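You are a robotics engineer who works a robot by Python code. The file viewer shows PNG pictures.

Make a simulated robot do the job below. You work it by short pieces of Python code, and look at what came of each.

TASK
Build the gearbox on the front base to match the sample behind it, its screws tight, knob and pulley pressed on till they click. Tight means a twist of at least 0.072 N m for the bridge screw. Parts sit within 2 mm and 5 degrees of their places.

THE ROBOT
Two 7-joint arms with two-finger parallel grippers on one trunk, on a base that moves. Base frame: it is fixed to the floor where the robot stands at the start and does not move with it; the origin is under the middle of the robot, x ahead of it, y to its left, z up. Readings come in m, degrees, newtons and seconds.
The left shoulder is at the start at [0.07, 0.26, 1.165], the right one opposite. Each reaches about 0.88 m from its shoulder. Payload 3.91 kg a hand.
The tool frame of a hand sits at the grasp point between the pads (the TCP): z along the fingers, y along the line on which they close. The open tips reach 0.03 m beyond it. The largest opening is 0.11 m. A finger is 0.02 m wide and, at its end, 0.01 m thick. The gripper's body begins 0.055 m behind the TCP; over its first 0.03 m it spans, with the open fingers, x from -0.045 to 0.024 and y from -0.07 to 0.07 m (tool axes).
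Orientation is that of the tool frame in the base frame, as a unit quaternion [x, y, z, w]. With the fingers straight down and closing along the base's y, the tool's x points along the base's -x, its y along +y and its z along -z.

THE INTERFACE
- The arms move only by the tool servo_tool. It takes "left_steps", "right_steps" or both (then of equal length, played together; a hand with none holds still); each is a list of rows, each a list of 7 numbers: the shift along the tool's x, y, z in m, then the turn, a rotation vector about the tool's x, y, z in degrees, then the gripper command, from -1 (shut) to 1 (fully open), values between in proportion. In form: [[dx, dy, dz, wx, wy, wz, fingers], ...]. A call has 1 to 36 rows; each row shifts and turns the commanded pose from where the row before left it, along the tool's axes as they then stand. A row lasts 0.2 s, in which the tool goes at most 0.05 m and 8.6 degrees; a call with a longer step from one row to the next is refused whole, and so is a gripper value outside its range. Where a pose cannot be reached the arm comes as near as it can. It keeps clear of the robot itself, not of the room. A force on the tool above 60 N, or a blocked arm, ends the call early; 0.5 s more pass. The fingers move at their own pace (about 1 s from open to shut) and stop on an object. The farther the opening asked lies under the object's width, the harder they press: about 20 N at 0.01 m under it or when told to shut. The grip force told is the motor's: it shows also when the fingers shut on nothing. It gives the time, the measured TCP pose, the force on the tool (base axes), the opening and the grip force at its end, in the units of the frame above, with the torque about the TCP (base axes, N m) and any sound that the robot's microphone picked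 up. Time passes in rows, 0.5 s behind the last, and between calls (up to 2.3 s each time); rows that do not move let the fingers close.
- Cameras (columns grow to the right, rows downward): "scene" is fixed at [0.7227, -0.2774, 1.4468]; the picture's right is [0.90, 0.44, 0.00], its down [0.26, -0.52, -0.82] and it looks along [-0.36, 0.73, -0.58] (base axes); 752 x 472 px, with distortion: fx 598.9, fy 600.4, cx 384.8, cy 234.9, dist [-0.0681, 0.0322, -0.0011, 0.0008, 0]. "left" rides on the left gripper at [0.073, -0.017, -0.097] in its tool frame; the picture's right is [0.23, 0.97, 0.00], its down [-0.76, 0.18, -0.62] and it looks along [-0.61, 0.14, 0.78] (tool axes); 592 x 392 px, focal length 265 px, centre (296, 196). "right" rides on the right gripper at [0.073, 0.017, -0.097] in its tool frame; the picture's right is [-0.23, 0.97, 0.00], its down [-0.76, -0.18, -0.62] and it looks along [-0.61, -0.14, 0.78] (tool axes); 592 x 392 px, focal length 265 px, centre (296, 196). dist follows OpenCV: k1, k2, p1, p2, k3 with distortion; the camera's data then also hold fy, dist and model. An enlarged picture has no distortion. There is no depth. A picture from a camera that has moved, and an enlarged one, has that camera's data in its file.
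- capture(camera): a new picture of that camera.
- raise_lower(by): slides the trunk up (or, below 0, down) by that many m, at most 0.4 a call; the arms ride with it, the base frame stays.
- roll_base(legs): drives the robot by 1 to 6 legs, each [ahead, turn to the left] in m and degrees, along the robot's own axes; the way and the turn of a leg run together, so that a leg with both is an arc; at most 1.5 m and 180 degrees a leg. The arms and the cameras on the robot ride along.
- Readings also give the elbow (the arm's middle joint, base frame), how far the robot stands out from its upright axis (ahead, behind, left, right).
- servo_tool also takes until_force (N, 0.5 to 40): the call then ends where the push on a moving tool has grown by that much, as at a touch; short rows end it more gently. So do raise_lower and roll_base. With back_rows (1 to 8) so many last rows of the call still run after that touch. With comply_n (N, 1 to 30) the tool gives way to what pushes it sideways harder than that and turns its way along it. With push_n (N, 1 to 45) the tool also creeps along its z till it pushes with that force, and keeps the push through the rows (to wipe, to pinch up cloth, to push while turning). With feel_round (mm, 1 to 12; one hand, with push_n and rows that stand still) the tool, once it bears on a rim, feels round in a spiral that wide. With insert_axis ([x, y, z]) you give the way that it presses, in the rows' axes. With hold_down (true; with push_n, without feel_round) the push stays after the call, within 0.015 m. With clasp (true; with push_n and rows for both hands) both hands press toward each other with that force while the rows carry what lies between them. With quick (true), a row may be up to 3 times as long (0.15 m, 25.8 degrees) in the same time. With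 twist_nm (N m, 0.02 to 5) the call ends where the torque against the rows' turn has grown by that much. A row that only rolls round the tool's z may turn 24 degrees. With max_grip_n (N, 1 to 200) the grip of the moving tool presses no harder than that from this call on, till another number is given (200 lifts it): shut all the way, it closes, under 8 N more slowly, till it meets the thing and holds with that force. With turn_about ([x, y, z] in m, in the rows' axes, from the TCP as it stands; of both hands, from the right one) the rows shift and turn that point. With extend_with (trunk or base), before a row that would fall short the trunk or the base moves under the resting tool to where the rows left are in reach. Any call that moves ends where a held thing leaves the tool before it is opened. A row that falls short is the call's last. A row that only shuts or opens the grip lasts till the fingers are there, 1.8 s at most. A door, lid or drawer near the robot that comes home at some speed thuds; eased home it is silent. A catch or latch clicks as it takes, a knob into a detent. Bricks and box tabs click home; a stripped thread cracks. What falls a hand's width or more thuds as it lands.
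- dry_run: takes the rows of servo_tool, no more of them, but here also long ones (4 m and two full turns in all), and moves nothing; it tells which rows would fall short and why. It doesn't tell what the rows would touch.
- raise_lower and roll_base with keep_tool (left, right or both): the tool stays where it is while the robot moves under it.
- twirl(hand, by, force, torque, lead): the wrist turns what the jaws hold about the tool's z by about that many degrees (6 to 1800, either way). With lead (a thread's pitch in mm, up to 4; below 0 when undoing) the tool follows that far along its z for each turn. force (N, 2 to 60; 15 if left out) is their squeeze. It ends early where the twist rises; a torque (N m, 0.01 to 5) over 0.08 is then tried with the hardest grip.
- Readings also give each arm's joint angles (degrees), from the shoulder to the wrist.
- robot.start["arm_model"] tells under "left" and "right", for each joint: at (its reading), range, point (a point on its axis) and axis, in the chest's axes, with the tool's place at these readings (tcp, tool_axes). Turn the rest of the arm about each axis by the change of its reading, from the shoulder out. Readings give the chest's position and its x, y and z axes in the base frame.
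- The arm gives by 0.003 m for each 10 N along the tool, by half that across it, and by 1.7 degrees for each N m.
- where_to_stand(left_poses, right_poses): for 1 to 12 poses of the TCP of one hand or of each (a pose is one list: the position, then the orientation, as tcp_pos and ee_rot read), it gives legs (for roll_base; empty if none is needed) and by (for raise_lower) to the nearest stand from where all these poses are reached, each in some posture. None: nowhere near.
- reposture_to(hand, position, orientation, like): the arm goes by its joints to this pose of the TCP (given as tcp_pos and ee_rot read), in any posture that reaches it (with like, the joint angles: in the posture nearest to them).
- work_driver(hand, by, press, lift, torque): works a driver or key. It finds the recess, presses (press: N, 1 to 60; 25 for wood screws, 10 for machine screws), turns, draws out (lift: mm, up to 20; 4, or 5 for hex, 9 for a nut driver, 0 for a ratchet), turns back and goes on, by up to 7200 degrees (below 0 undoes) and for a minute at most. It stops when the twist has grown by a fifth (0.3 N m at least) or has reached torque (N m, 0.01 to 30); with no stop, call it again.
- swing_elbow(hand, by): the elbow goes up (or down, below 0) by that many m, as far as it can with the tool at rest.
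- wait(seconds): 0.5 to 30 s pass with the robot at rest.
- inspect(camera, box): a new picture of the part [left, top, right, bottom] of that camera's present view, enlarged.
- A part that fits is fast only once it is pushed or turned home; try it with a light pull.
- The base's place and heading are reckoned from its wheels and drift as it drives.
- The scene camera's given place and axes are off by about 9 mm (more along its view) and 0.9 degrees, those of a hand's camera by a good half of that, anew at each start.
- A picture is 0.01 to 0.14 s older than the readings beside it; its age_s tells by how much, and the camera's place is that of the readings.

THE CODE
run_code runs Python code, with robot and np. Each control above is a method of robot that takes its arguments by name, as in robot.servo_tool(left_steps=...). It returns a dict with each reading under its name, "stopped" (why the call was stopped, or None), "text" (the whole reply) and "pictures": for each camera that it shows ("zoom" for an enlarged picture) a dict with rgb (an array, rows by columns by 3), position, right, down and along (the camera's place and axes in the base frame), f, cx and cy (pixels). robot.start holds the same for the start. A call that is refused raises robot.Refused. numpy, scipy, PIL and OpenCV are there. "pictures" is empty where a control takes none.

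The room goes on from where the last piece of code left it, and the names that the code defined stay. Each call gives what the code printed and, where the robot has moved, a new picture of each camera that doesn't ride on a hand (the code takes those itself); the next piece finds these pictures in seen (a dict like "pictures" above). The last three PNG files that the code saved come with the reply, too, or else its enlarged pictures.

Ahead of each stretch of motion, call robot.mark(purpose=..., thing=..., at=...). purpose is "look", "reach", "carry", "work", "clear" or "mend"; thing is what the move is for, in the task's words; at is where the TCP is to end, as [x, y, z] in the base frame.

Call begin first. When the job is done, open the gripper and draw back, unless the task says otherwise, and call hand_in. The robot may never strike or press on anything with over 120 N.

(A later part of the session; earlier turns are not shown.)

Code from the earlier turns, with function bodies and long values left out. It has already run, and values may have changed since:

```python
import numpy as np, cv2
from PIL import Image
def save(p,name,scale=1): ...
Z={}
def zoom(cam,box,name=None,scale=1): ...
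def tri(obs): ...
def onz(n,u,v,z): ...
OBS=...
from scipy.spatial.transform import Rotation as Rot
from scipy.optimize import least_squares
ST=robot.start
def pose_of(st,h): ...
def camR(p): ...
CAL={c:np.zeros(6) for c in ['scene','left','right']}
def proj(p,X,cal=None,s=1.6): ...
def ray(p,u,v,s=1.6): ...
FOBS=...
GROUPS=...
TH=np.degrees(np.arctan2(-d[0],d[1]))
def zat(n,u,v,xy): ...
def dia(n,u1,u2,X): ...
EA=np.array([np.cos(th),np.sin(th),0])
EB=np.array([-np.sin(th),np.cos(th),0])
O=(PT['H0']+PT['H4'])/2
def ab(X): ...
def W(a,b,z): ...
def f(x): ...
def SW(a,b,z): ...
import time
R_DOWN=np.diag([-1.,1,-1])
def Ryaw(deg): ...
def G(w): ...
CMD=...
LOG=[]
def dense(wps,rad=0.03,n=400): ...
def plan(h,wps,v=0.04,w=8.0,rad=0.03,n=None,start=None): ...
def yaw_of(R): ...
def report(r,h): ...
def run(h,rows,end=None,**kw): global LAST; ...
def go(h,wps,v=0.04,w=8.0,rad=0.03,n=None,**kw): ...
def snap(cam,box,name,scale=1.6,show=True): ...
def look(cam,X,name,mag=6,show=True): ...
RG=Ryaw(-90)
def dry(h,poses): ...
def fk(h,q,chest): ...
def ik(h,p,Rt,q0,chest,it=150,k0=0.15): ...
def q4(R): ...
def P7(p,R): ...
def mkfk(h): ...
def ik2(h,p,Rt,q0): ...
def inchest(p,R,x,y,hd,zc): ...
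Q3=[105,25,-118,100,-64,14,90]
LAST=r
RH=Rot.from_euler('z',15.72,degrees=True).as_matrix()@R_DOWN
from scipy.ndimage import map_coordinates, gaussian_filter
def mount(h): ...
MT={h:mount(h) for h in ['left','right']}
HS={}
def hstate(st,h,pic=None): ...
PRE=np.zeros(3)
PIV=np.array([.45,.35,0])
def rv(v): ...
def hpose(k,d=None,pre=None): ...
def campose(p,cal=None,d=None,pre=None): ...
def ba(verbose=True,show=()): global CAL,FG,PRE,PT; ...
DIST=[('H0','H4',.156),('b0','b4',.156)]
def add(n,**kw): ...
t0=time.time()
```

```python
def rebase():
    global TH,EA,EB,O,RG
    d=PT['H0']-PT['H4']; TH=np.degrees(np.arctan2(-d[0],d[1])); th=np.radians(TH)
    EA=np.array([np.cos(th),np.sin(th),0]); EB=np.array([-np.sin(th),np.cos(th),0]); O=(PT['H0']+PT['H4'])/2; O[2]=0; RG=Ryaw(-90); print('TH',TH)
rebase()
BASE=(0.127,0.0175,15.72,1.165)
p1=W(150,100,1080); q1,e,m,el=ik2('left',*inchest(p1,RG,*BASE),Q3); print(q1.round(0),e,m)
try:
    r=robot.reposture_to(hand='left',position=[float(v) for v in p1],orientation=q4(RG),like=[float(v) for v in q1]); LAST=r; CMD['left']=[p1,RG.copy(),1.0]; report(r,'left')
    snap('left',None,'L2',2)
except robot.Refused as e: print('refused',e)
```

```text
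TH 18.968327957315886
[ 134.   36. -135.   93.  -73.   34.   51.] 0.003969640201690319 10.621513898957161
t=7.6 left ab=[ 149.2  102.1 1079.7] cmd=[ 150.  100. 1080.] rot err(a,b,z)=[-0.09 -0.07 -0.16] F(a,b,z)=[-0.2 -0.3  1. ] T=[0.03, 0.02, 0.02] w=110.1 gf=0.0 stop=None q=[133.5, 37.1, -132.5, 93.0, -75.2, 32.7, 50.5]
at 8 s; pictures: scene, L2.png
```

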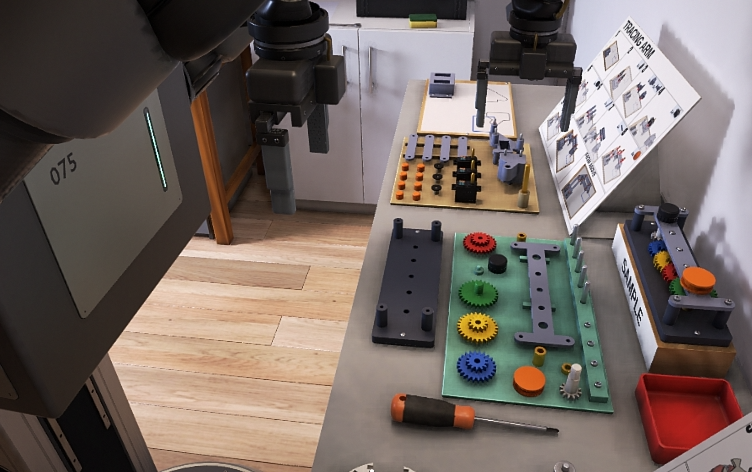

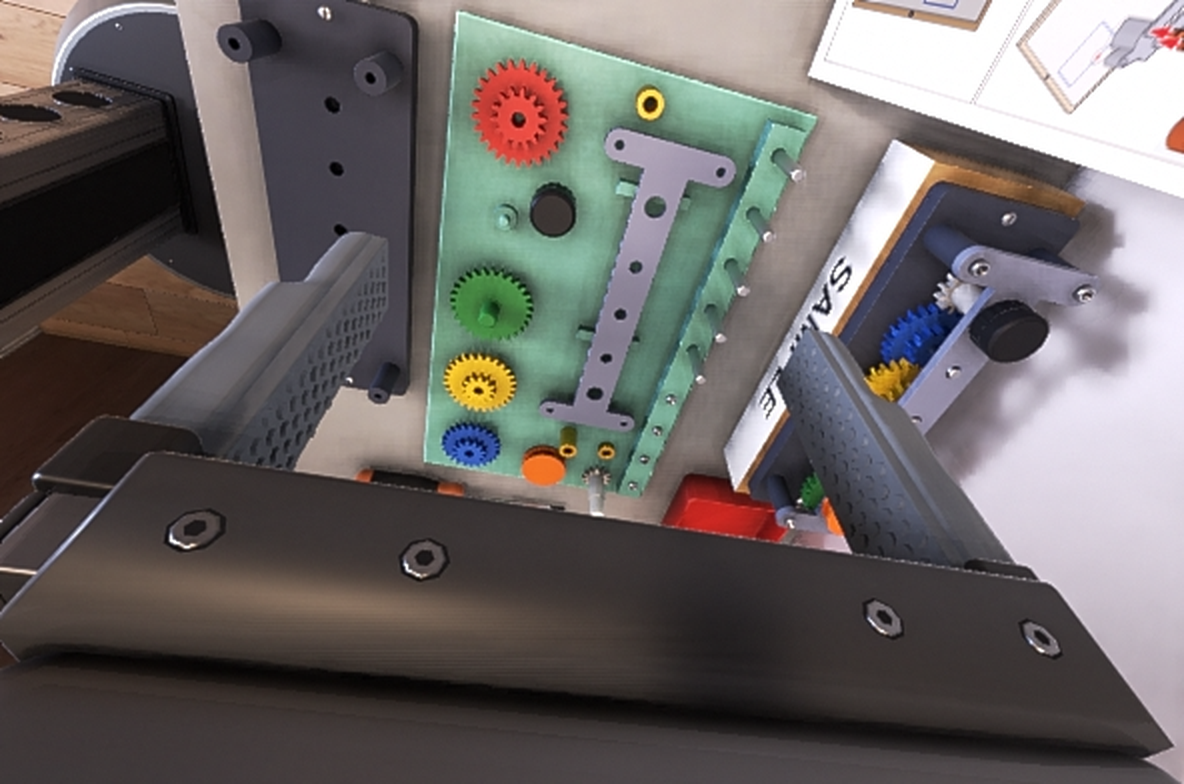

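```python
def fitcirc(p,X,r,rng=1.5,N=72,ang=None,fixr=False):
    if 'sm' not in p: p['sm']=gaussian_filter(np.sqrt(p['rgb'].astype(float)),(.8,.8,0))
    im=p['sm']; Hh,Ww=im.shape[:2]; c=np.array(X,float); r0=r; rr=r
    th=np.radians(np.linspace(*(ang or (0,360)),N,endpoint=False)); U=np.cos(th)[:,None]*EA+np.sin(th)[:,None]*EB
    for it,w in enumerate([rng,rng*.6,min(rng*.4,.5)]):
        s=np.linspace(-w,w,41)+rr; Pn=c+U[:,None,:]*s[None,:,None]/1000; uv=proj(p,Pn,s=1)-.5
        if uv.min()<0 or uv[...,0].max()>Ww-1 or uv[...,1].max()>Hh-1: return None
        col=np.stack([map_coordinates(im[...,k],[uv[...,1],uv[...,0]],order=1) for k in range(3)],-1)
        g=gaussian_filter(np.linalg.norm(np.gradient(col,axis=1),axis=-1),(0,1.5)); j=g[:,2:-2].argmax(1)+2; wt=g[np.arange(N),j]; wt=np.minimum(wt/np.median(wt),1)
        q=np.c_[np.cos(th),np.sin(th)]*s[j][:,None]
        f=lambda x:np.r_[(np.linalg.norm(q-x[:2],axis=1)-x[2])*wt,(x[2]-r0)*(30 if fixr else 1)]
        x=least_squares(f,[0,0,rr],loss='cauchy',f_scale=.12).x; c=c+(x[0]*EA+x[1]*EB)/1000; rr=x[2]; inl=np.mean(np.abs(np.linalg.norm(q-x[:2],axis=1)-x[2])<.2)
    return c,rr,inl
RAD={**{f'H{i}':4.3 for i in range(5)},**{k:2.65 for k in ['PLf','PLb','PRf','PRb']},'b0':7,'b4':7,'b1':4.8,'b2':4.8,'b3':4.8,**{k:3.05 for k in ['bLf','bLb','bRf','bRb']},'red':4.3,'blue':4.3,'yellow':4.3,'spS':4.3,'spM':4.3,'spL':4.3,'pulley':20,**{f'a{i}':3 for i in range(5)}}
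def auto(n,keys,rng=1.5,thr=.65,verbose=True):
    out=[]
    for k in keys:
        prev=[o for o in OBS.get(k,[]) if o[0]==n]
        X=onz(n,*prev[0][1:],PT[k][2]) if prev else PT[k]
        f=fitcirc(Z[n],X,RAD[k],rng if not prev else .9)
        if f is None: continue
        ok=f[2]>thr and abs(f[1]-RAD[k])<.45; out.append(f"{k}:{((f[0]-X)@np.c_[EA,EB]*1000).round(1)} r={f[1]:.2f} {f[2]:.2f}{'' if ok else ' NO'}")
        if ok: add(n,**{k:tuple(proj(Z[n],f[0]))})
    if verbose: print(n,'; '.join(out))
for n in sorted({o[0] for k in OBS for o in OBS[k]}):
    auto(n,[k for k in RAD if any(o[0]==n for o in OBS[k])])
snap('left',[100,0,290,126],'L2a'); snap('left',[270,30,430,136],'L2b'); snap('left',[200,120,400,252],'L2c')
for n in ['L2a','L2b','L2c','L1a']: auto(n,RAD,rng=2)
```

```text
L1b PLb:[0.2 0.1] r=2.48 0.90; b4:[ 0.1 -0.1] r=6.87 0.67; b3:[ 0.3 -0.1] r=4.54 0.64 NO; bRf:[0.2 0.3] r=2.86 0.72; bRb:[0.1 0.1] r=2.80 0.60 NO; yellow:[ 0.4 -0.2] r=4.07 0.81; spS:[ 0.7 -0.3] r=4.13 0.64 NO; spL:[0.3 0.8] r=4.18 0.65
R1a H0:[ 0.1 -0.1] r=4.21 0.74; H1:[-0.   0.1] r=4.17 0.72; H2:[0.3 0.3] r=4.18 0.78; H3:[0.  0.2] r=4.18 0.76; H4:[0.1 0.2] r=4.21 0.74; PLf:[0.4 0.4] r=2.58 0.76; PLb:[0.5 0.1] r=2.55 0.69; PRf:[0.3 0.4] r=2.54 0.90; PRb:[0.4 0.4] r=2.53 0.72; red:[0.9 0.3] r=4.09 0.57 NO
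R1b PRb:[0.3 0.3] r=2.58 0.88; b4:[0.5 0.1] r=6.91 0.72; b3:[0.4 0.3] r=4.58 0.81; bRf:[0.2 0.4] r=2.83 0.75; bRb:[1. 0.] r=2.77 0.62 NO; blue:[0.2 0.3] r=4.03 0.90; yellow:[0.5 0.5] r=4.09 0.79; spS:[1.  0.1] r=4.27 0.75; spL:[0.5 0.3] r=4.21 0.74; pulley:[0.9 0. ] r=20.02 0.78; a4:[1.  0.4] r=3.11 0.54 NO
l1 H0:[0.1 0.2] r=4.25 0.89; H1:[0.2 0.3] r=4.25 0.81; H2:[0.5 0.1] r=4.17 0.86; H3:[ 0.3 -0.1] r=4.13 0.75; H4:[0.2 0. ] r=4.07 0.81; PLf:[0.1 0.1] r=2.54 0.94; PLb:[0.3 0.1] r=2.43 0.82; PRf:[0.3 0. ] r=2.44 0.79; PRb:[ 0.3 -0.2] r=2.32 0.67
l2 b0:[0.4 0.2] r=6.84 0.71; b4:[0.2 0.2] r=6.78 0.62 NO; b1:[0.3 0.4] r=4.47 0.74; b2:[0.4 0.3] r=4.43 0.60 NO; b3:[0.6 0. ] r=4.42 0.68; bLf:[0.6 0. ] r=2.67 0.69; bLb:[ 0.6 -0. ] r=2.55 0.62 NO; bRb:[0.3 0.1] r=2.56 0.43 NO; red:[ 0.3 -0.1] r=3.94 0.81; spM:[0.7 0.2] r=4.04 0.74; a0:[0.4 0.2] r=3.15 0.53 NO; a1:[0.3 0.1] r=3.23 0.58 NO; a2:[0.2 0.1] r=3.26 0.61 NO; a3:[0.3 0.2] r=3.24 0.54 NO; a4:[0.5 0.6] r=3.08 0.42 NO
lf1 
r1 H0:[0.3 0.2] r=4.03 0.47 NO; H1:[0.8 0.2] r=3.94 0.44 NO; H2:[0.5 0.3] r=3.94 0.50 NO; H3:[ 0.2 -0.3] r=4.03 0.43 NO; H4:[ 0.8 -0.2] r=4.02 0.61 NO; PRf:[0.6 0. ] r=2.11 0.42 NO; PRb:[ 0.8 -0. ] r=1.95 0.57 NO
rf2 PRf:[0.2 0. ] r=2.60 0.99; PRb:[0.2 0. ] r=2.61 0.99
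s10 
s4 bRb:[ 0.1 -0.1] r=2.95 0.93; spS:[ 0.1 -0.4] r=4.36 1.00; spL:[-0.   0.1] r=4.36 1.00; pulley:[0.1 0.3] r=19.98 1.00
s5 b0:[-0.1 -0.2] r=6.92 0.93; b1:[ 0.1 -0. ] r=4.65 0.93; b2:[ 0.1 -0.1] r=4.66 0.97; bLf:[ 0.2 -0.4] r=2.90 0.96; bLb:[ 0.1 -0.2] r=2.91 0.94; red:[ 0.1 -0.1] r=4.15 1.00; spM:[ 0.1 -0.4] r=4.30 0.93
s6 b4:[-0.  -0.2] r=6.95 0.97; b3:[ 0.1 -0. ] r=4.65 0.97; bRf:[ 0.1 -0.1] r=2.96 0.97; blue:[ 0.1 -0.1] r=4.18 1.00; yellow:[ 0.  -0.1] r=4.19 1.00; spL:[ 0.1 -0.1] r=4.38 1.00
s7 a0:[ 0.2 -0.2] r=3.27 0.64 NO; a1:[ 0.1 -0.3] r=3.20 0.64 NO; a2:[ 0.1 -0.2] r=3.10 0.82; a3:[ 0.1 -0.4] r=3.12 0.72; a4:[ 0.2 -0.1] r=3.10 0.85
s8 H0:[ 0.1 -0.1] r=4.20 0.96; H1:[0.1 0. ] r=4.22 0.93; H2:[0. 0.] r=4.21 0.96; PLf:[ 0.  -0.1] r=2.54 0.97; PLb:[ 0.1 -0. ] r=2.56 0.94
s9 H3:[ 0.  -0.1] r=4.20 0.99; H4:[ 0.1 -0.1] r=4.23 1.00; PRf:[ 0.1 -0.2] r=2.61 1.00; PRb:[ 0.1 -0.1] r=2.60 1.00
L2a H0:[0.6 1.3] r=4.18 0.97; H1:[0.6 1.5] r=4.12 0.97; H2:[0.6 1.5] r=4.04 0.76; PLf:[0.6 1.3] r=2.55 0.97; PLb:[0.6 1.2] r=2.54 1.00; red:[0.3 0.9] r=4.11 1.00
L2b b0:[-0.   1.2] r=6.96 0.97; bLf:[0.3 0.9] r=2.94 1.00; bLb:[0.2 1.2] r=2.93 0.99; spM:[0.3 1.1] r=4.34 1.00; a0:[0.1 1.2] r=3.02 0.71; a1:[-0.1  1.2] r=3.03 0.68
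L2c b4:[0.  1.3] r=6.77 0.79; b1:[0.1 1.5] r=4.58 0.93; b2:[0.1 1.5] r=4.52 0.90; b3:[0.1 1.4] r=4.49 0.92; bRf:[0.2 1.4] r=2.65 0.65; bRb:[0.2 1.3] r=2.50 0.65 NO; blue:[0.3 2.1] r=3.83 0.81 NO; yellow:[0.2 1.2] r=3.99 0.86; spS:[0.2 1.2] r=4.06 0.74; spL:[0.1 2.1] r=4.16 0.74; pulley:[0.1 0.8] r=19.88 0.82; a2:[0.2 1.2] r=3.31 0.54 NO; a3:[0.1 1. ] r=3.04 0.67; a4:[0.1 1.4] r=3.03 0.50 NO
L1a H0:[0.3 0.1] r=4.17 0.96; H1:[0.3 0.3] r=4.18 0.83; H2:[0.4 0.3] r=4.15 0.90; H3:[0.3 0.3] r=4.16 0.86; PLf:[0.2 0.1] r=2.54 0.99; PLb:[0.2 0. ] r=2.46 0.86; bRf:[0.3 0.1] r=2.76 0.69; red:[ 0.2 -0.3] r=3.97 0.89; yellow:[ 0.2 -0. ] r=4.03 0.78
at 8 s; pictures: L2a.png, L2b.png, L2c.png
```

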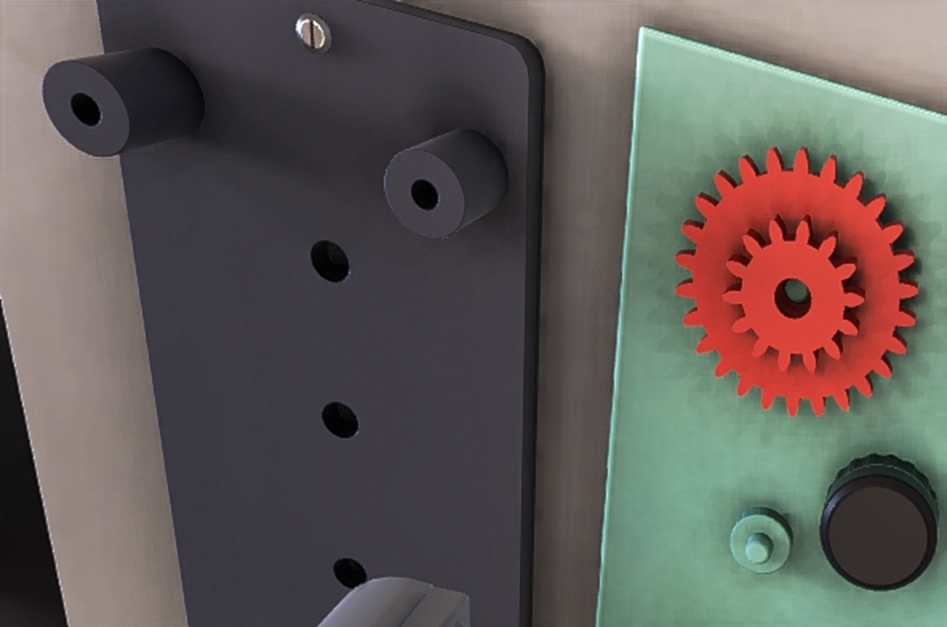

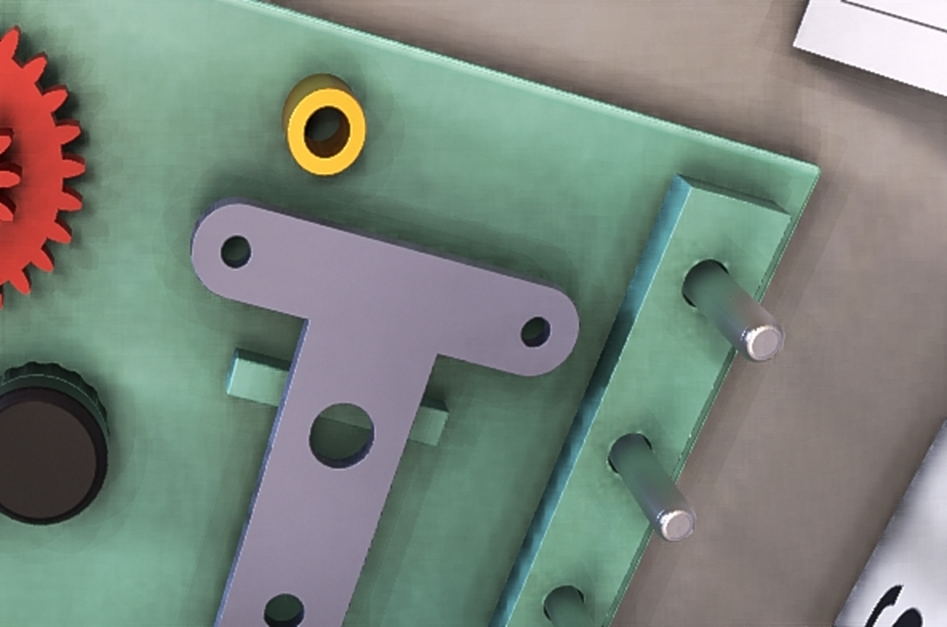

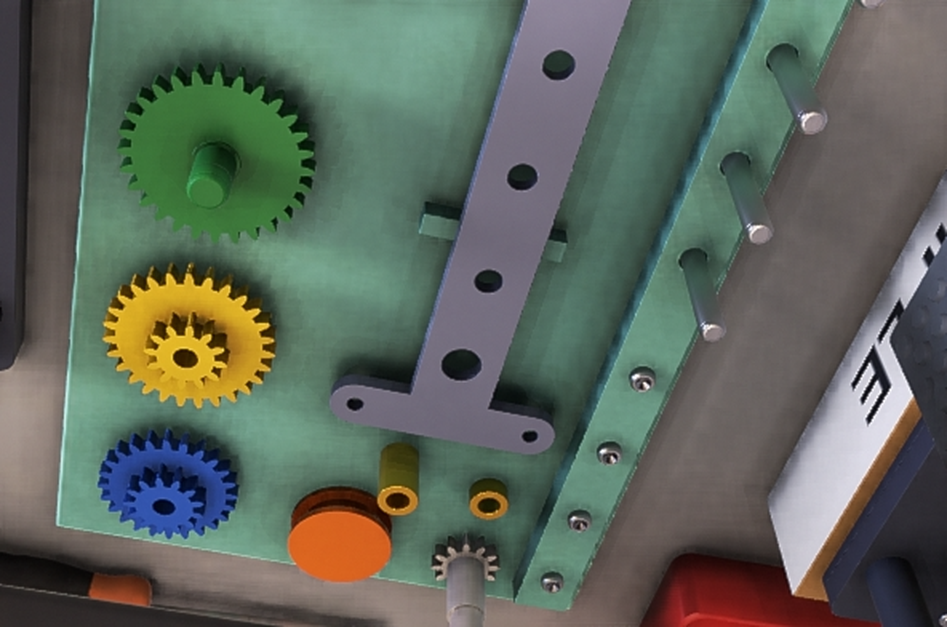

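```python
for k in OBS: OBS[k]=[(n,u+.7,v+.7) if isinstance(u,int) else (n,u,v) for n,u,v in OBS[k]]
FOBS=[(n,h,sx,sy,u+.7,v+.7) for n,h,sx,sy,u,v in FOBS]
OBS['knob']=[o for o in OBS['knob'] if o[0]!='l2']; OBS['green']=[o for o in OBS['green'] if o[0] not in('l2','r1')]
for k in OBS: OBS[k]=[o for o in OBS[k] if o[0]!='r1' or k=='tip']
add('L2a',knob=(878.5,533)); add('L2c',green=(206,191.5),sc0=(643,382),sc1=(610,456),sc2=(580,523),sc3=(552,584))
ba(show='all'); rebase()
Rb=Rot.from_euler('z',15.72,degrees=True).as_matrix()
pR=Rb@np.array([.315,-.085,0])+[BASE[0],BASE[1],1.15]; print(ab(pR), ik2('right',*inchest(pR,RH,*BASE),[129,0,-90,115,-70,35,-149]))
def both(wl,wr,**kw):
    pk={k:kw.pop(k) for k in ['v','w','rad'] if k in kw}
    n=max(len(plan('left',wl,**pk)[0]),len(plan('right',wr,**pk)[0]))
    rl,el=plan('left',wl,n=n,**pk); rr,er=plan('right',wr,n=n,**pk)
    if kw.pop('dry',False): print(n,robot.dry_run(left_steps=rl,right_steps=rr)['text']); return
    global LAST
    r=robot.servo_tool(left_steps=rl,right_steps=rr,**kw); LAST=r; CMD['left']=el; CMD['right']=er
    LOG.append(('left',[np.copy(x) for x in el],{k:v for k,v in r.items() if k!='pictures'})); report(r,'left'); report(r,'right'); return r
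a=ab(PT['a0'])
both([(W(a[0],a[1],960),RG,G(30)),(W(a[0],a[1],915),RG,G(26))],[(pR,None,None)],dry=True)
```

```text
cost 24.6 FG [ 9.7373  0.8933 30.0086] PRE [ 1.7604 -2.2141] -0.4575155426803866
scene [-3.04 10.16  3.26] [-0.79 -0.16  0.57]
left [-3.03 -0.48  2.18] [-0.03  0.23  0.  ]
right [-2.82  1.78 -6.54] [-0.36  0.13  0.26]
(0.0, 'right') [ 0.17 -0.14 -0.47] [-0.04  0.   -0.02]
(2.0, 'left') [-0.13  0.51  0.19] [0.03 0.01 0.04]
(2.0, 'right') [ 0.04 -0.02 -0.01] [ 0.01 -0.03 -0.02]
(7.6, 'left') [ 0.07 -0.43  0.45] [-0.05  0.01  0.03]
[('red', 'R1a', array([-0.14,  0.46])), ('sc2', 'R1b', array([ 0.45, -0.06])), ('sc0', 'l2', array([-0.49,  0.02])), ('sc3', 'L2c', array([0.27, 0.44]))]
H0 [  0.1  78.5 833.7]
H1 [  0.1  42.5 833.7]
H2 [  0.1   2.5 833.7]
H3 [  0.1 -35.4 833.7]
H4 [  0.1 -77.5 833.7]
PLf [-31.9 104.4 866.8]
PLb [ 32.  104.4 866.7]
PRf [ -31.8 -107.5  866.8]
PRb [  32.1 -107.5  866.7]
red [105.9  97.9 847. ]
knob [134.4  48.5 843.4]
green [103.7 -30.  857.2]
spM [176.5 121.1 841.4]
bLf [165.5  96.3 839.4]
bLb [229.4  95.3 839.4]
b0 [197.   65.9 839.4]
b1 [196.3  23.8 839.4]
b2 [195.7 -14.2 839.4]
b3 [195.1 -54.  839.4]
b4 [194.6 -90.1 839.4]
bRb [ 226.1 -116.4  839.4]
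a0 [260.  111.5 876.2]
a1 [259.5  75.6 876.2]
a2 [259.   39.7 876.2]
a3 [258.4   3.6 876.2]
a4 [257.8 -32.4 876.2]
sc1 [ 256.3 -118.   840.9]
sc2 [ 255.9 -153.9  840.9]
slR [   0.1 -125.4  834.8]
slL [  0.  122.5 834.8]
tip [ 202.4 -256.   825.7]
blue [ 101.9 -174.1  847.1]
yellow [ 102.9 -101.9  847. ]
pulley [ 169.5 -189.   839.6]
spL [ 184.7 -149.2  849.5]
spS [ 221.9 -159.7  833.2]
white [ 221.7 -196.4  875. ]
bRf [ 162.2 -115.5  839.5]
sc0 [256.8 -82.4 840.9]
sc3 [ 255.4 -190.1  840.9]
TH 18.95597123501745
[ -99.8371 -342.9018 1150.    ] (array([ 142.1801,   16.6299,  -94.2656,  130.5591,  -60.5116,   43.7922, -145.9864]), np.float64(0.0022524342271337924), np.float64(13.440928430493102), array([ 0.2994, -0.3391,  0.292 ]))
8 every row is in reach
at 8 s; pictures: scene
```

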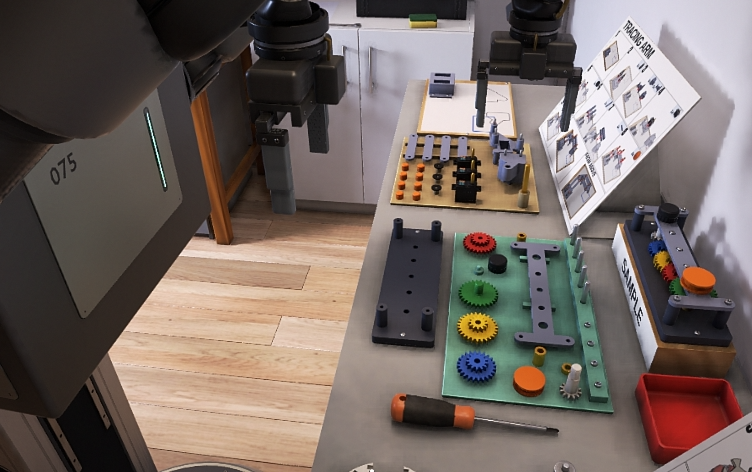

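```python
def mark(p,t,X): robot.mark(purpose=p,thing=t,at=[float(v) for v in X])
a=ab(PT['a0']); mark('reach','axle',W(a[0],a[1],888))
both([(W(a[0],a[1],960),RG,G(30)),(W(a[0],a[1],915),RG,G(24))],[(pR,None,None)])
look('left',W(a[0],a[1]-20,865),'L3a',mag=3); look('scene',W(a[0],a[1],885),'S3a')
```

```text
t=10.0 left ab=[260.5 111.4 914.6] cmd=[259.9 111.1 915. ] rot err(a,b,z)=[-0.19 -0.13 -0.15] F(a,b,z)=[-0.7 -0.1  0. ] T=[0.0, -0.01, 0.01] w=28.2 gf=0.1 stop=None q=[105.8, 26.8, -132.5, 58.9, -65.8, 29.7, 36.4]
   > left joints allow a turn about the tool's z of: [210.0, -150.0]
   > right joints allow a turn about the tool's z of: [310.0, -20.0]
t=10.0 right ab=[-100.4 -343.4 1148.7] cmd=[ -99.8 -342.9 1150. ] rot err(a,b,z)=[0.02 0.11 0.02] F(a,b,z)=[ 0.2 -0.4  0.1] T=[0.01, 0.0, 0.03] w=109.8 gf=0.1 stop=None q=[134.9, 16.6, -84.7, 130.4, -71.0, 43.4, -146.5]
   > left joints allow a turn about the tool's z of: [210.0, -150.0]
   > right joints allow a turn about the tool's z of: [310.0, -20.0]
Traceback (most recent call last):
  File "code27", line 4, in <module>
    look('left',W(a[0],a[1]-20,865),'L3a',mag=3); look('scene',W(a[0],a[1],885),'S3a')
    ~~~~^^^^^^^^^^^^^^^^^^^^^^^^^^^^^^^^^^^^^^^^
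  File "code13", line 62, in look
    u,v=proj(p,X,s=1)
        ~~~~^^^^^^^^^
  File "code10", line 18, in proj
    R,t=campose(p,cal); q=(np.asarray(X)-t)@R
        ~~~~~~~^^^^^^^
  File "code23", line 36, in campose
    if 'k' not in p: p['k']=hstate(p['st'],p['cam'],p)
                                   ~^^^^^^
KeyError: 'st'
at 10 s; pictures: scene
```

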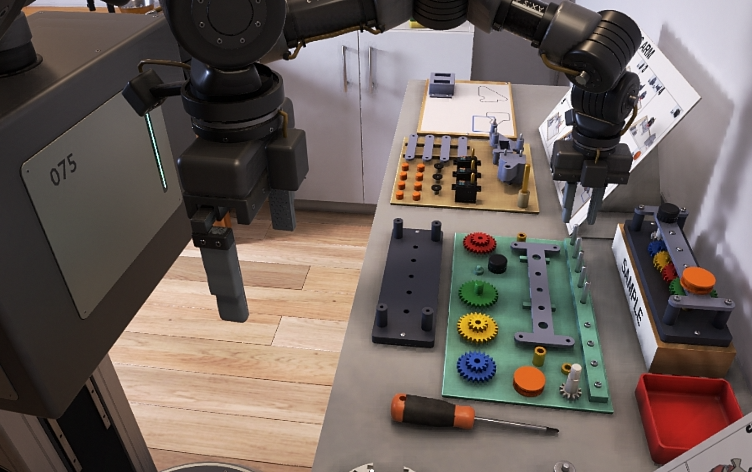

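```python
def look(cam,X,name,mag=6,show=True):
    p=robot.capture(camera=cam)['pictures'][cam]; p['cam']=cam; p['st']=LAST; H_,W_=p['rgb'].shape[:2]
    u,v=proj(p,X,s=1)
    if cam=='scene':
        x,y=(u-p['cx'])/p['f'],(v-p['cy'])/p['fy']; r2=x*x+y*y; k=1-0.0681*r2+0.0322*r2*r2; u,v=p['cx']+x*k*p['f'],p['cy']+y*k*p['fy']
    w,h=W_/mag,H_/mag; l=np.clip(u-w/2,0,W_-w); t=np.clip(v-h/2,0,H_-h)
    return snap(cam,[round(l),round(t),round(l+w),round(t+h)],name,show=show)
look('left',W(a[0],a[1]-5,870),'L3a',mag=3); look('scene',W(a[0],a[1],885),'S3a'); snap('left',None,'L3',2)
r=robot.capture(camera='left'); print(r['text'])
```

```text
taken
at 10 s; pictures: L3a.png, S3a.png, L3.png
```

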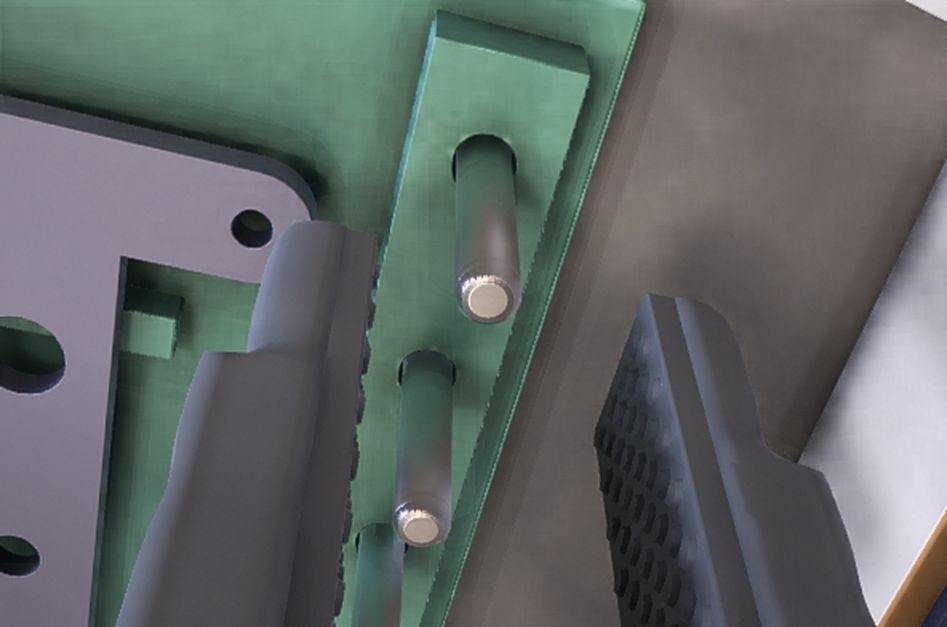

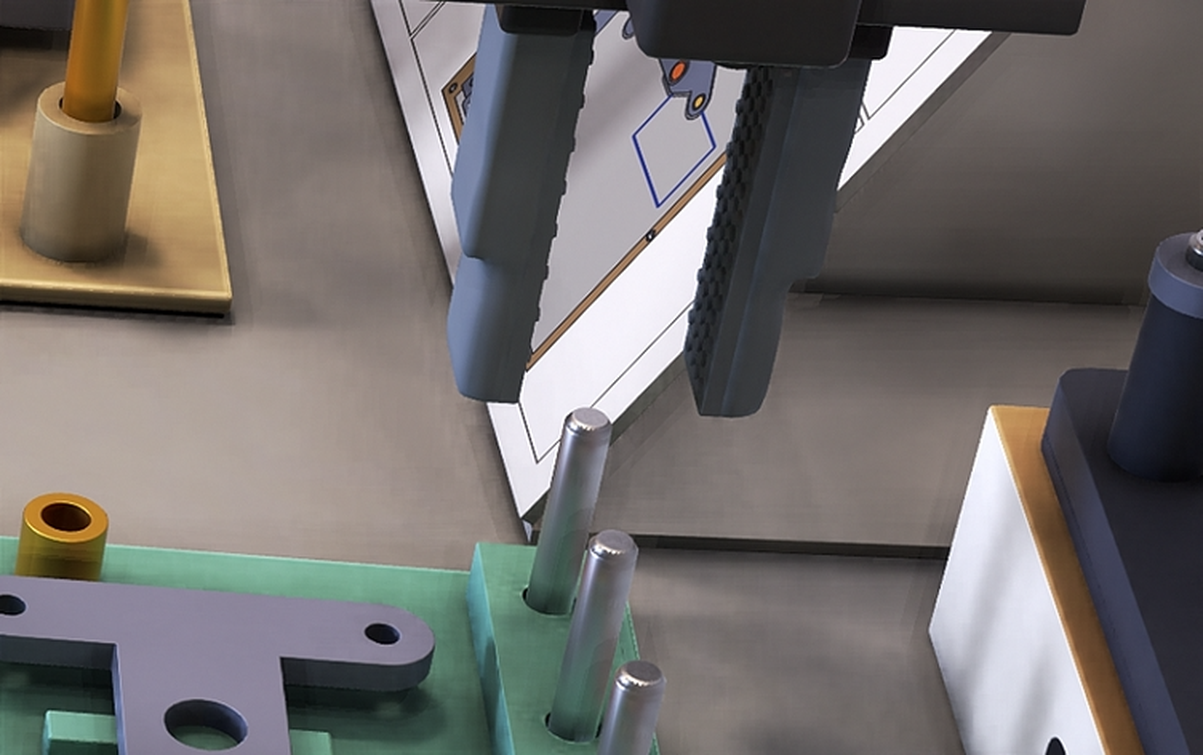

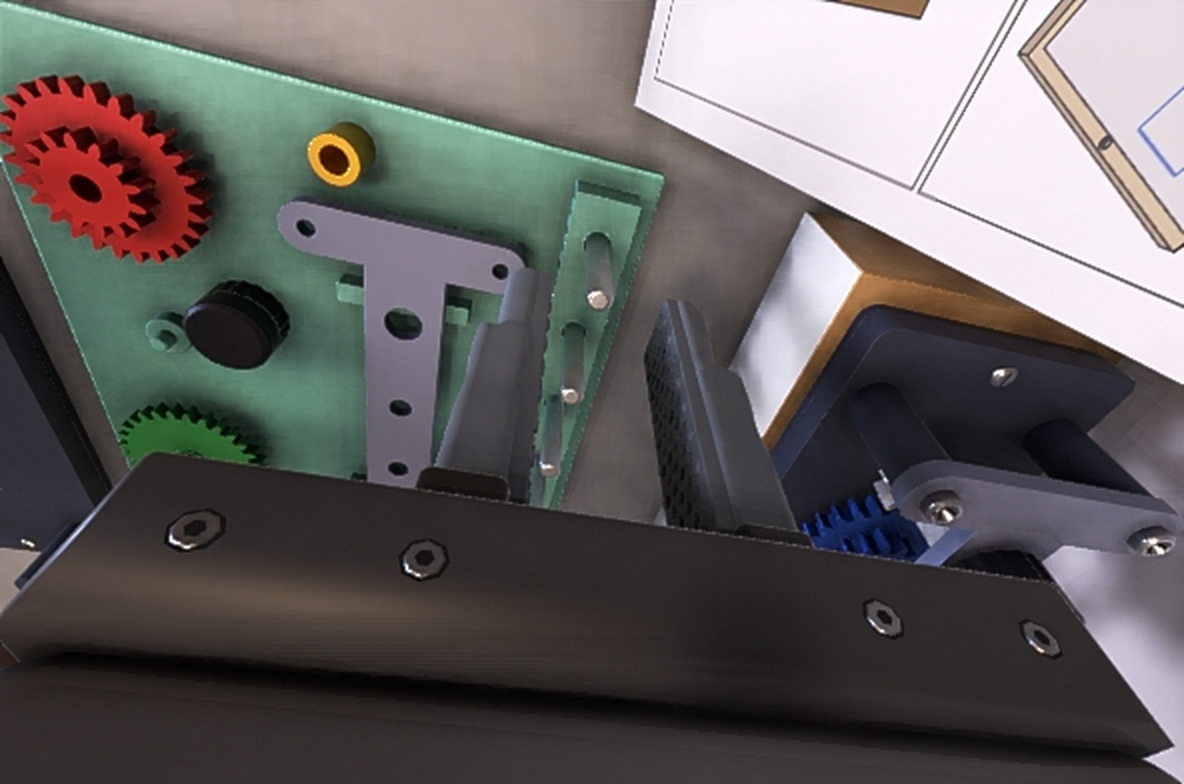

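```python
snap('left',[100,50,297,181],'L3b',show=False); snap('left',[0,30,150,130],'L3c',show=False)
for n in ['L3a','L3b','L3c']: auto(n,RAD,rng=1.5)
FOBS+=[('L3a','left',1,-1,378.7,232.7),('L3a','left',1,1,648.7,293.7),('L3a','left',-1,1,594.7,438.7),('S3a','left',-1,-1,517.7,403.7),('S3a','left',-1,1,699.7,415.7),('S3a','left',1,1,684.7,355.7)]
ba(show=['a0','a1','H0','spM'])
def truepose(h='left',st=None):
    st=st or LAST; R,t=hpose(hstate(st,h)); e=Rot.from_matrix(R@CMD[h][1].T).as_rotvec()
    print('true',ab(t).round(2),'- cmd',(ab(t)-ab(CMD[h][0])).round(2),'rot',np.degrees([e@EA,e@EB,e[2]]).round(2)); return R,t
R,t=truepose(); print('axle in tool',(R.T@(PT['a0']-t)*1000).round(2))
```

```text
L3a bLb:[0.1 0.6] r=2.94 1.00; a0:[-0.2  0.9] r=2.79 0.64 NO; a1:[-0.6  0.5] r=3.05 0.68
L3b b0:[0.1 0.5] r=6.94 1.00; bLf:[0.2 0.6] r=2.95 1.00; bLb:[0.1 0.6] r=2.96 1.00; spM:[0.2 0.6] r=4.36 1.00
L3c red:[0.3 0.6] r=4.18 1.00
cost 39.0 FG [ 9.7523  0.9416 30.0099] PRE [ 1.6768 -2.2613] -0.46319009403010086
scene [-2.88 10.11  2.91] [-0.8  -0.17  0.56]
left [-3.1  -0.49  2.14] [-0.03  0.26 -0.03]
right [-2.82  1.75 -6.65] [-0.38  0.13  0.26]
(2.0, 'left') [-0.23  0.56  0.19] [0.03 0.02 0.02]
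(2.0, 'right') [ 0.07 -0.02 -0.08] [ 0.01 -0.03 -0.01]
(7.6, 'left') [ 0.04 -0.33  0.42] [-0.04  0.01  0.01]
(10.0, 'left') [ 0.1  -0.11  0.13] [-0.04  0.02  0.02]
[('red', 'R1a', array([-0.15,  0.48])), ('sc2', 'R1b', array([ 0.47, -0.08])), ('sc0', 'l2', array([-0.49,  0.01])), ('sc3', 'L2c', array([0.27, 0.45])), ('F', 'L3a', array([ 0.05, -0.51])), ('F', 'S3a', array([-0.06, -0.63]))]
a0 [259.9 111.3 876.1]
a1 [259.3  75.4 876.1]
H0 [ -0.   78.  833.5]
spM [176.5 120.8 841.2]
true [260.6  111.16 914.57] - cmd [ 0.74  0.06 -0.43] rot [-0.19 -0.06 -0.04]
axle in tool [ 0.26 -0.71 38.49]
at 10 s; pictures: 061_zoom.png, 062_zoom.png
```

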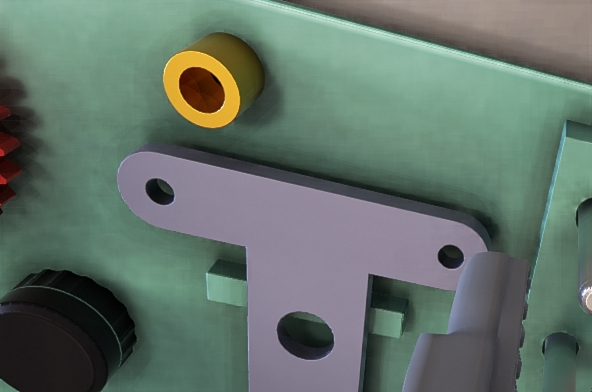

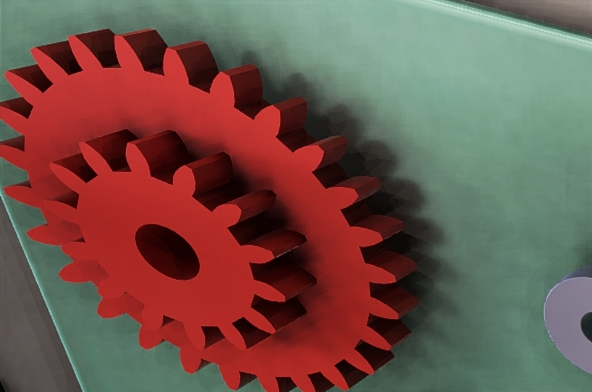

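```python
def sync(h='left',st=None):
    R,t=hpose(hstate(st or LAST,h)); CMD[h]=[t.copy(),R.copy(),CMD[h][2]]
def grip_rows(g,n=1): return [[0.,0.,0.,0.,0.,0.,float(g)]]*n
sync(); a=ab(PT['a0'])
rows,end=plan('left',[(W(a[0],a[1],888),RG,G(20))],v=.015); rows+=grip_rows(-1); end[2]=-1.
run('left',rows,end)
look('left',W(a[0],a[1]-5,858),'L4a',mag=3); look('scene',W(a[0],a[1],865),'S4a')
```

```text
t=11.9 left ab=[259.7 110.9 888.9] cmd=[259.9 111.3 888. ] rot err(a,b,z)=[-0.09 -0.07 -0.15] F(a,b,z)=[ 1.1 -0.1 -0.3] T=[0.04, -0.02, 0.0] w=6.8 gf=19.9 stop=None q=[102.4, 27.6, -129.4, 58.0, -66.1, 26.6, 35.5]
   > left joints allow a turn about the tool's z of: [220.0, -150.0]
at 12 s; pictures: scene, L4a.png, S4a.png
```

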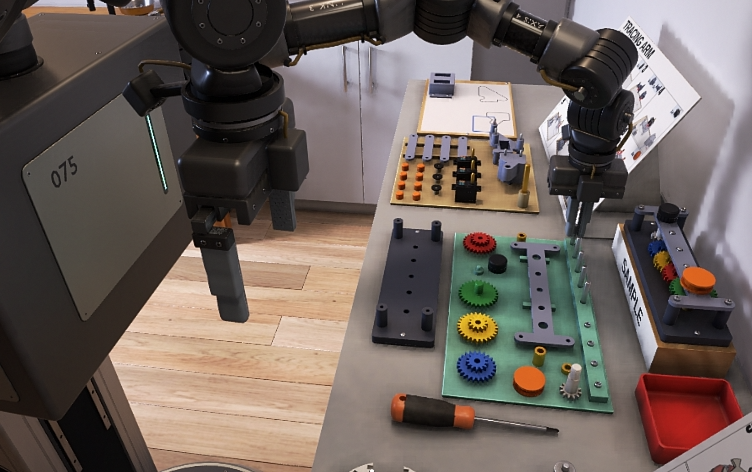

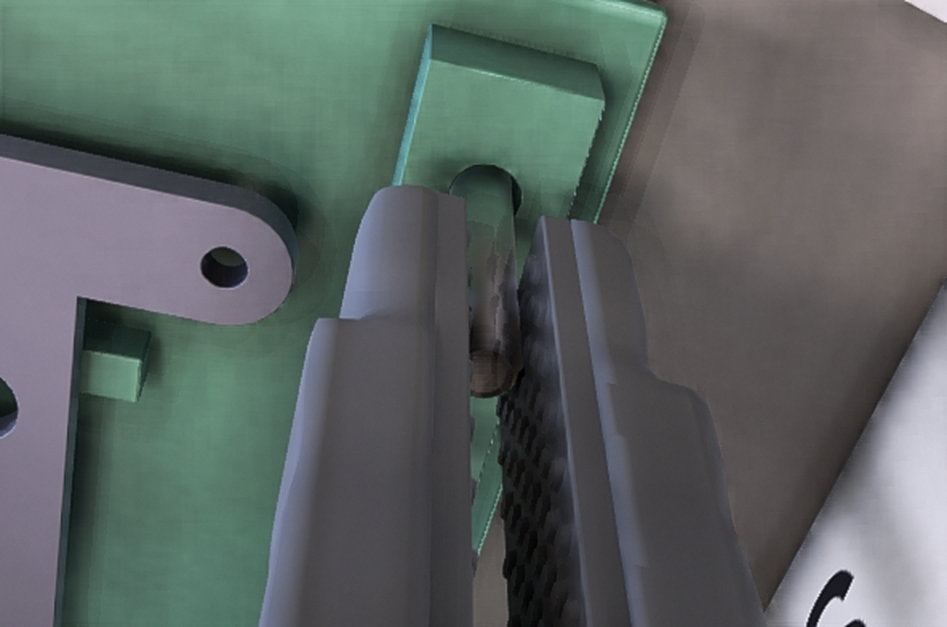

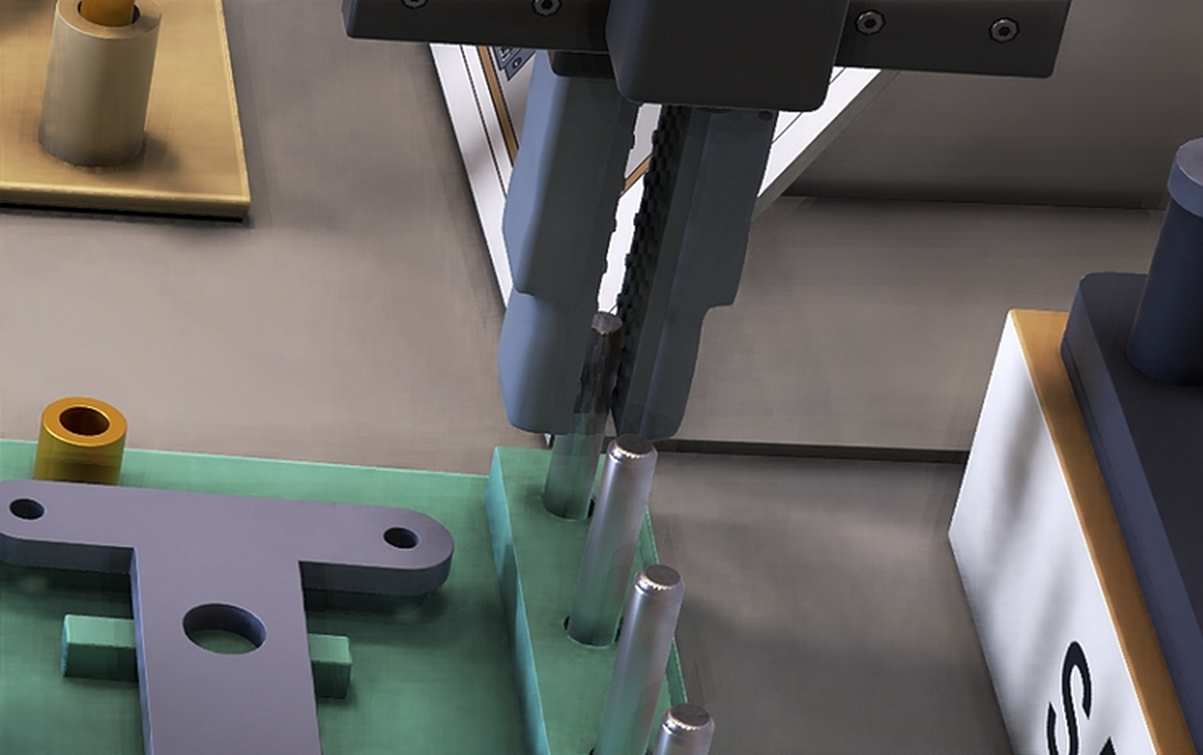

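```python
STATIC=set(RAD)-{f'a{i}' for i in range(5)}
def loc(h='left',keys=None,regions=None,verbose=True,rng=1.5):
    """pose of the resting hand from known circles in its camera"""
    p=snap(h,None,'tmp',show=False); campose(p); k=p['k']; keys=[q for q in (keys or STATIC) if q in PT]
    uv={q:proj(p,PT[q],s=1) for q in keys}; R,t=campose(p)
    vis=[q for q in keys if 12<uv[q][0]<580 and 10<uv[q][1]<255 and ((PT[q]-t)@R)[2]>0 and np.linalg.norm(PT[q]-t)<.33]
    obs=[]; todo=sorted(vis,key=lambda q:np.linalg.norm(PT[q]-t)); i=0
    while todo and i<6:
        q=todo[0]; l=int(np.clip(uv[q][0]-74,0,592-148)); tp=int(np.clip(uv[q][1]-49,0,392-98)); n=f'{h[0]}_{k[0]}_{i}'; i+=1
        z=snap(h,[l,tp,l+148,tp+98],n,show=False); done=[q]
        for q2 in todo:
            f=fitcirc(z,PT[q2],RAD[q2],rng)
            if f is None: continue
            done.append(q2)
            if f[2]>.72 and abs(f[1]-RAD[q2])<.3: obs.append((q2,n,proj(z,f[0])))
        todo=[x for x in todo if x not in done]
    def res(d):
        R,t=campose(p,None,d); r=[d/[.0005,.0005,.0005,.0015,.0015,.0015]]
        for q,n,w in obs:
            z=Z[n]; c=(PT[q]-t)@R; r.append((c[:2]/c[2]-(w/1.6-[z['cx'],z['cy']])/z['f'])*c[2]/.0001)
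        return np.concatenate(r)
    s=least_squares(res,np.zeros(6),x_scale=.001,loss='cauchy',f_scale=2.5); HS[k]['d']=s.x; e=np.abs(s.fun[6:].reshape(-1,2)).max(1)*.1 if obs else []
    for (q,n,w),ee in zip(obs,e):
        if ee<.3: add(n,**{q:tuple(w)})
    if verbose: print('loc',{q:round(float(ee),2) for (q,n,w),ee in zip(obs,e)},'d',(s.x[:3]*1000).round(2),np.degrees(s.x[3:]).round(2))
    return truepose(h)
for q in ['H0','H1','H2','H3','H4']: RAD[q]=4.22
for q in ['PLf','PLb','PRf','PRb']: RAD[q]=2.58
for q in ['bLf','bLb','bRf','bRb']: RAD[q]=2.95
for q in ['b1','b2','b3']: RAD[q]=4.65
for q in ['red','blue','yellow']: RAD[q]=4.18
for q in ['spS','spM','spL']: RAD[q]=4.36
RAD['b0']=RAD['b4']=6.95
R,t=loc(); print('axle in tool',(R.T@(PT['a0']-t)*1000).round(2)); sync()
mark('carry','axle',W(0,78,888))
go('left',[(W(a[0],a[1],950),RG),(W(0,78,950),RG),(W(0,78,903),RG)],rad=.025)
R,t=loc()
look('left',W(0,78,845),'L5a',mag=5); look('scene',W(0,78,848),'S5a')
```

```text
loc {'spM': 0.02, 'bLf': 0.01, 'bLb': 0.01, 'b0': 0.02, 'b1': 0.05} d [-0.63  0.37 -0.16] [0.03 0.02 0.02]
true [259.51 111.37 888.25] - cmd [-0.43  0.07  0.25] rot [-0.02 -0.04 -0.09]
axle in tool [-0.07  0.43 12.18]
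t=14.6 left ab=[ -0.3  78.4 903.5] cmd=[ -0.  78. 903.] rot err(a,b,z)=[0.09 0.07 0.01] F(a,b,z)=[-0.2 -0.2 -0.9] T=[-0.01, 0.03, 0.01] w=6.7 gf=19.9 stop=None q=[113.5, 52.7, -123.5, 132.6, -70.2, 0.9, 79.2]
   > left joints allow a turn about the tool's z of: [250.0, -90.0]
loc {'PLf': 0.03, 'PLb': 0.04, 'red': 0.11, 'bLf': 0.03} d [-0.53  0.71  0.4 ] [ 0.03 -0.01  0.02]
true [ -0.86  79.12 903.84] - cmd [-0.86  1.12  0.84] rot [0.12 0.03 0.01]
at 15 s; pictures: scene, L5a.png, S5a.png
```

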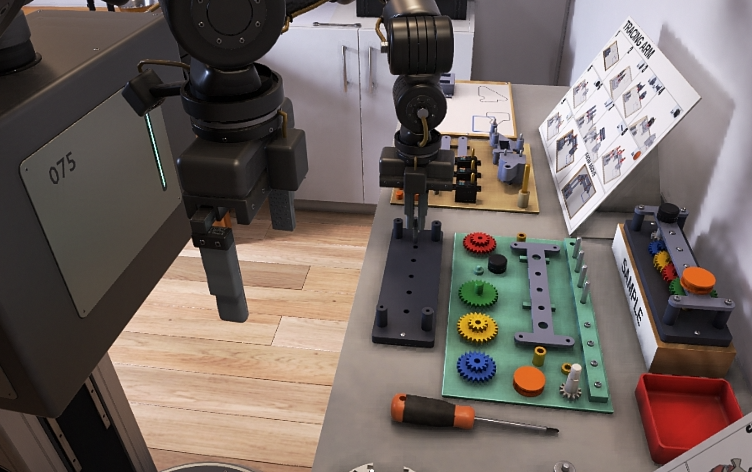

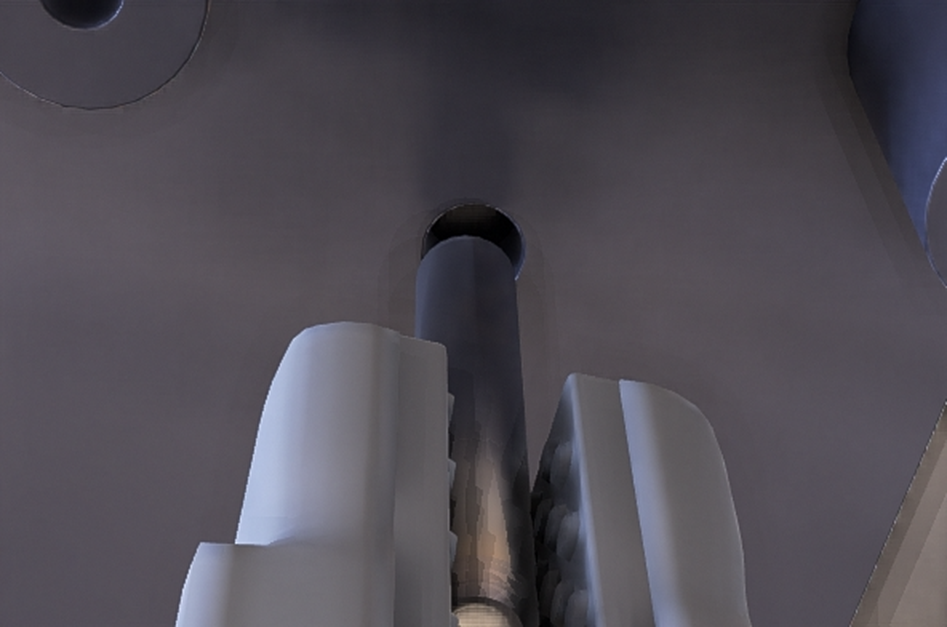

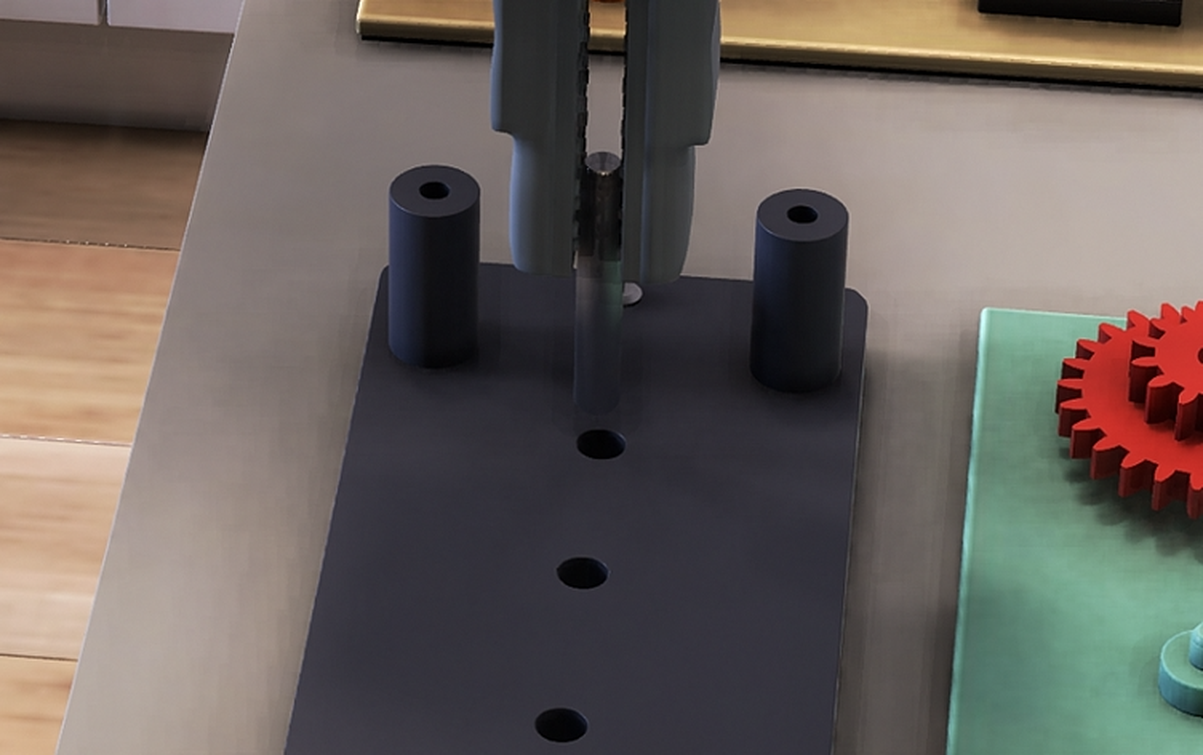

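```python
def circ(X,r,R=None,N=60):
    th=np.linspace(0,2*np.pi,N); e1,e2=(EA,EB) if R is None else (R[:,0],R[:,1])
    return np.asarray(X)+r/1000*(np.cos(th)[:,None]*e1+np.sin(th)[:,None]*e2)
def overlay(n,curves,out=None,crop=None,gam=.75,S=1.6):
    p=Z[n]; im=((p['rgb']/255.)**gam*255).astype(np.uint8); k=1.
    if crop: k=2.
    im=cv2.resize(im,None,fx=S*k,fy=S*k,interpolation=cv2.INTER_CUBIC)
    for i,c in enumerate(curves):
        col=[(0,255,0),(255,0,255),(0,255,255),(255,255,0)][i%4]
        for u,v in proj(p,c,s=S*k)-.5: cv2.circle(im,(int(u*16),int(v*16)),10,col,-1,cv2.LINE_AA,4)
    if crop:
        u,v=proj(p,crop[0],s=S*k).astype(int); h=crop[1]; im=np.pad(im,((h,h),(h,h),(0,0)))[v:v+2*h,u:u+2*h]
    if out: Image.fromarray(im).save(out)
    return im
def side(ims,out='ov.png'): Image.fromarray(np.concatenate(ims,1)).save(out)
def tool2w(x,y,z,h='left',st=None):
    R,t=hpose(hstate(st or LAST,h)); return t+R@np.array([x,y,z])/1000
cs=[circ(PT['H0'],4.22,N=30),circ(tool2w(0,0,63),4,N=30),circ(tool2w(0,0,12.2),3,N=24)]
side([overlay('L5a',cs,crop=(tool2w(0,0,55),300)),overlay('S5a',cs,crop=(tool2w(0,0,42),300))])
```

```text
at 15 s; pictures: ov.png
```

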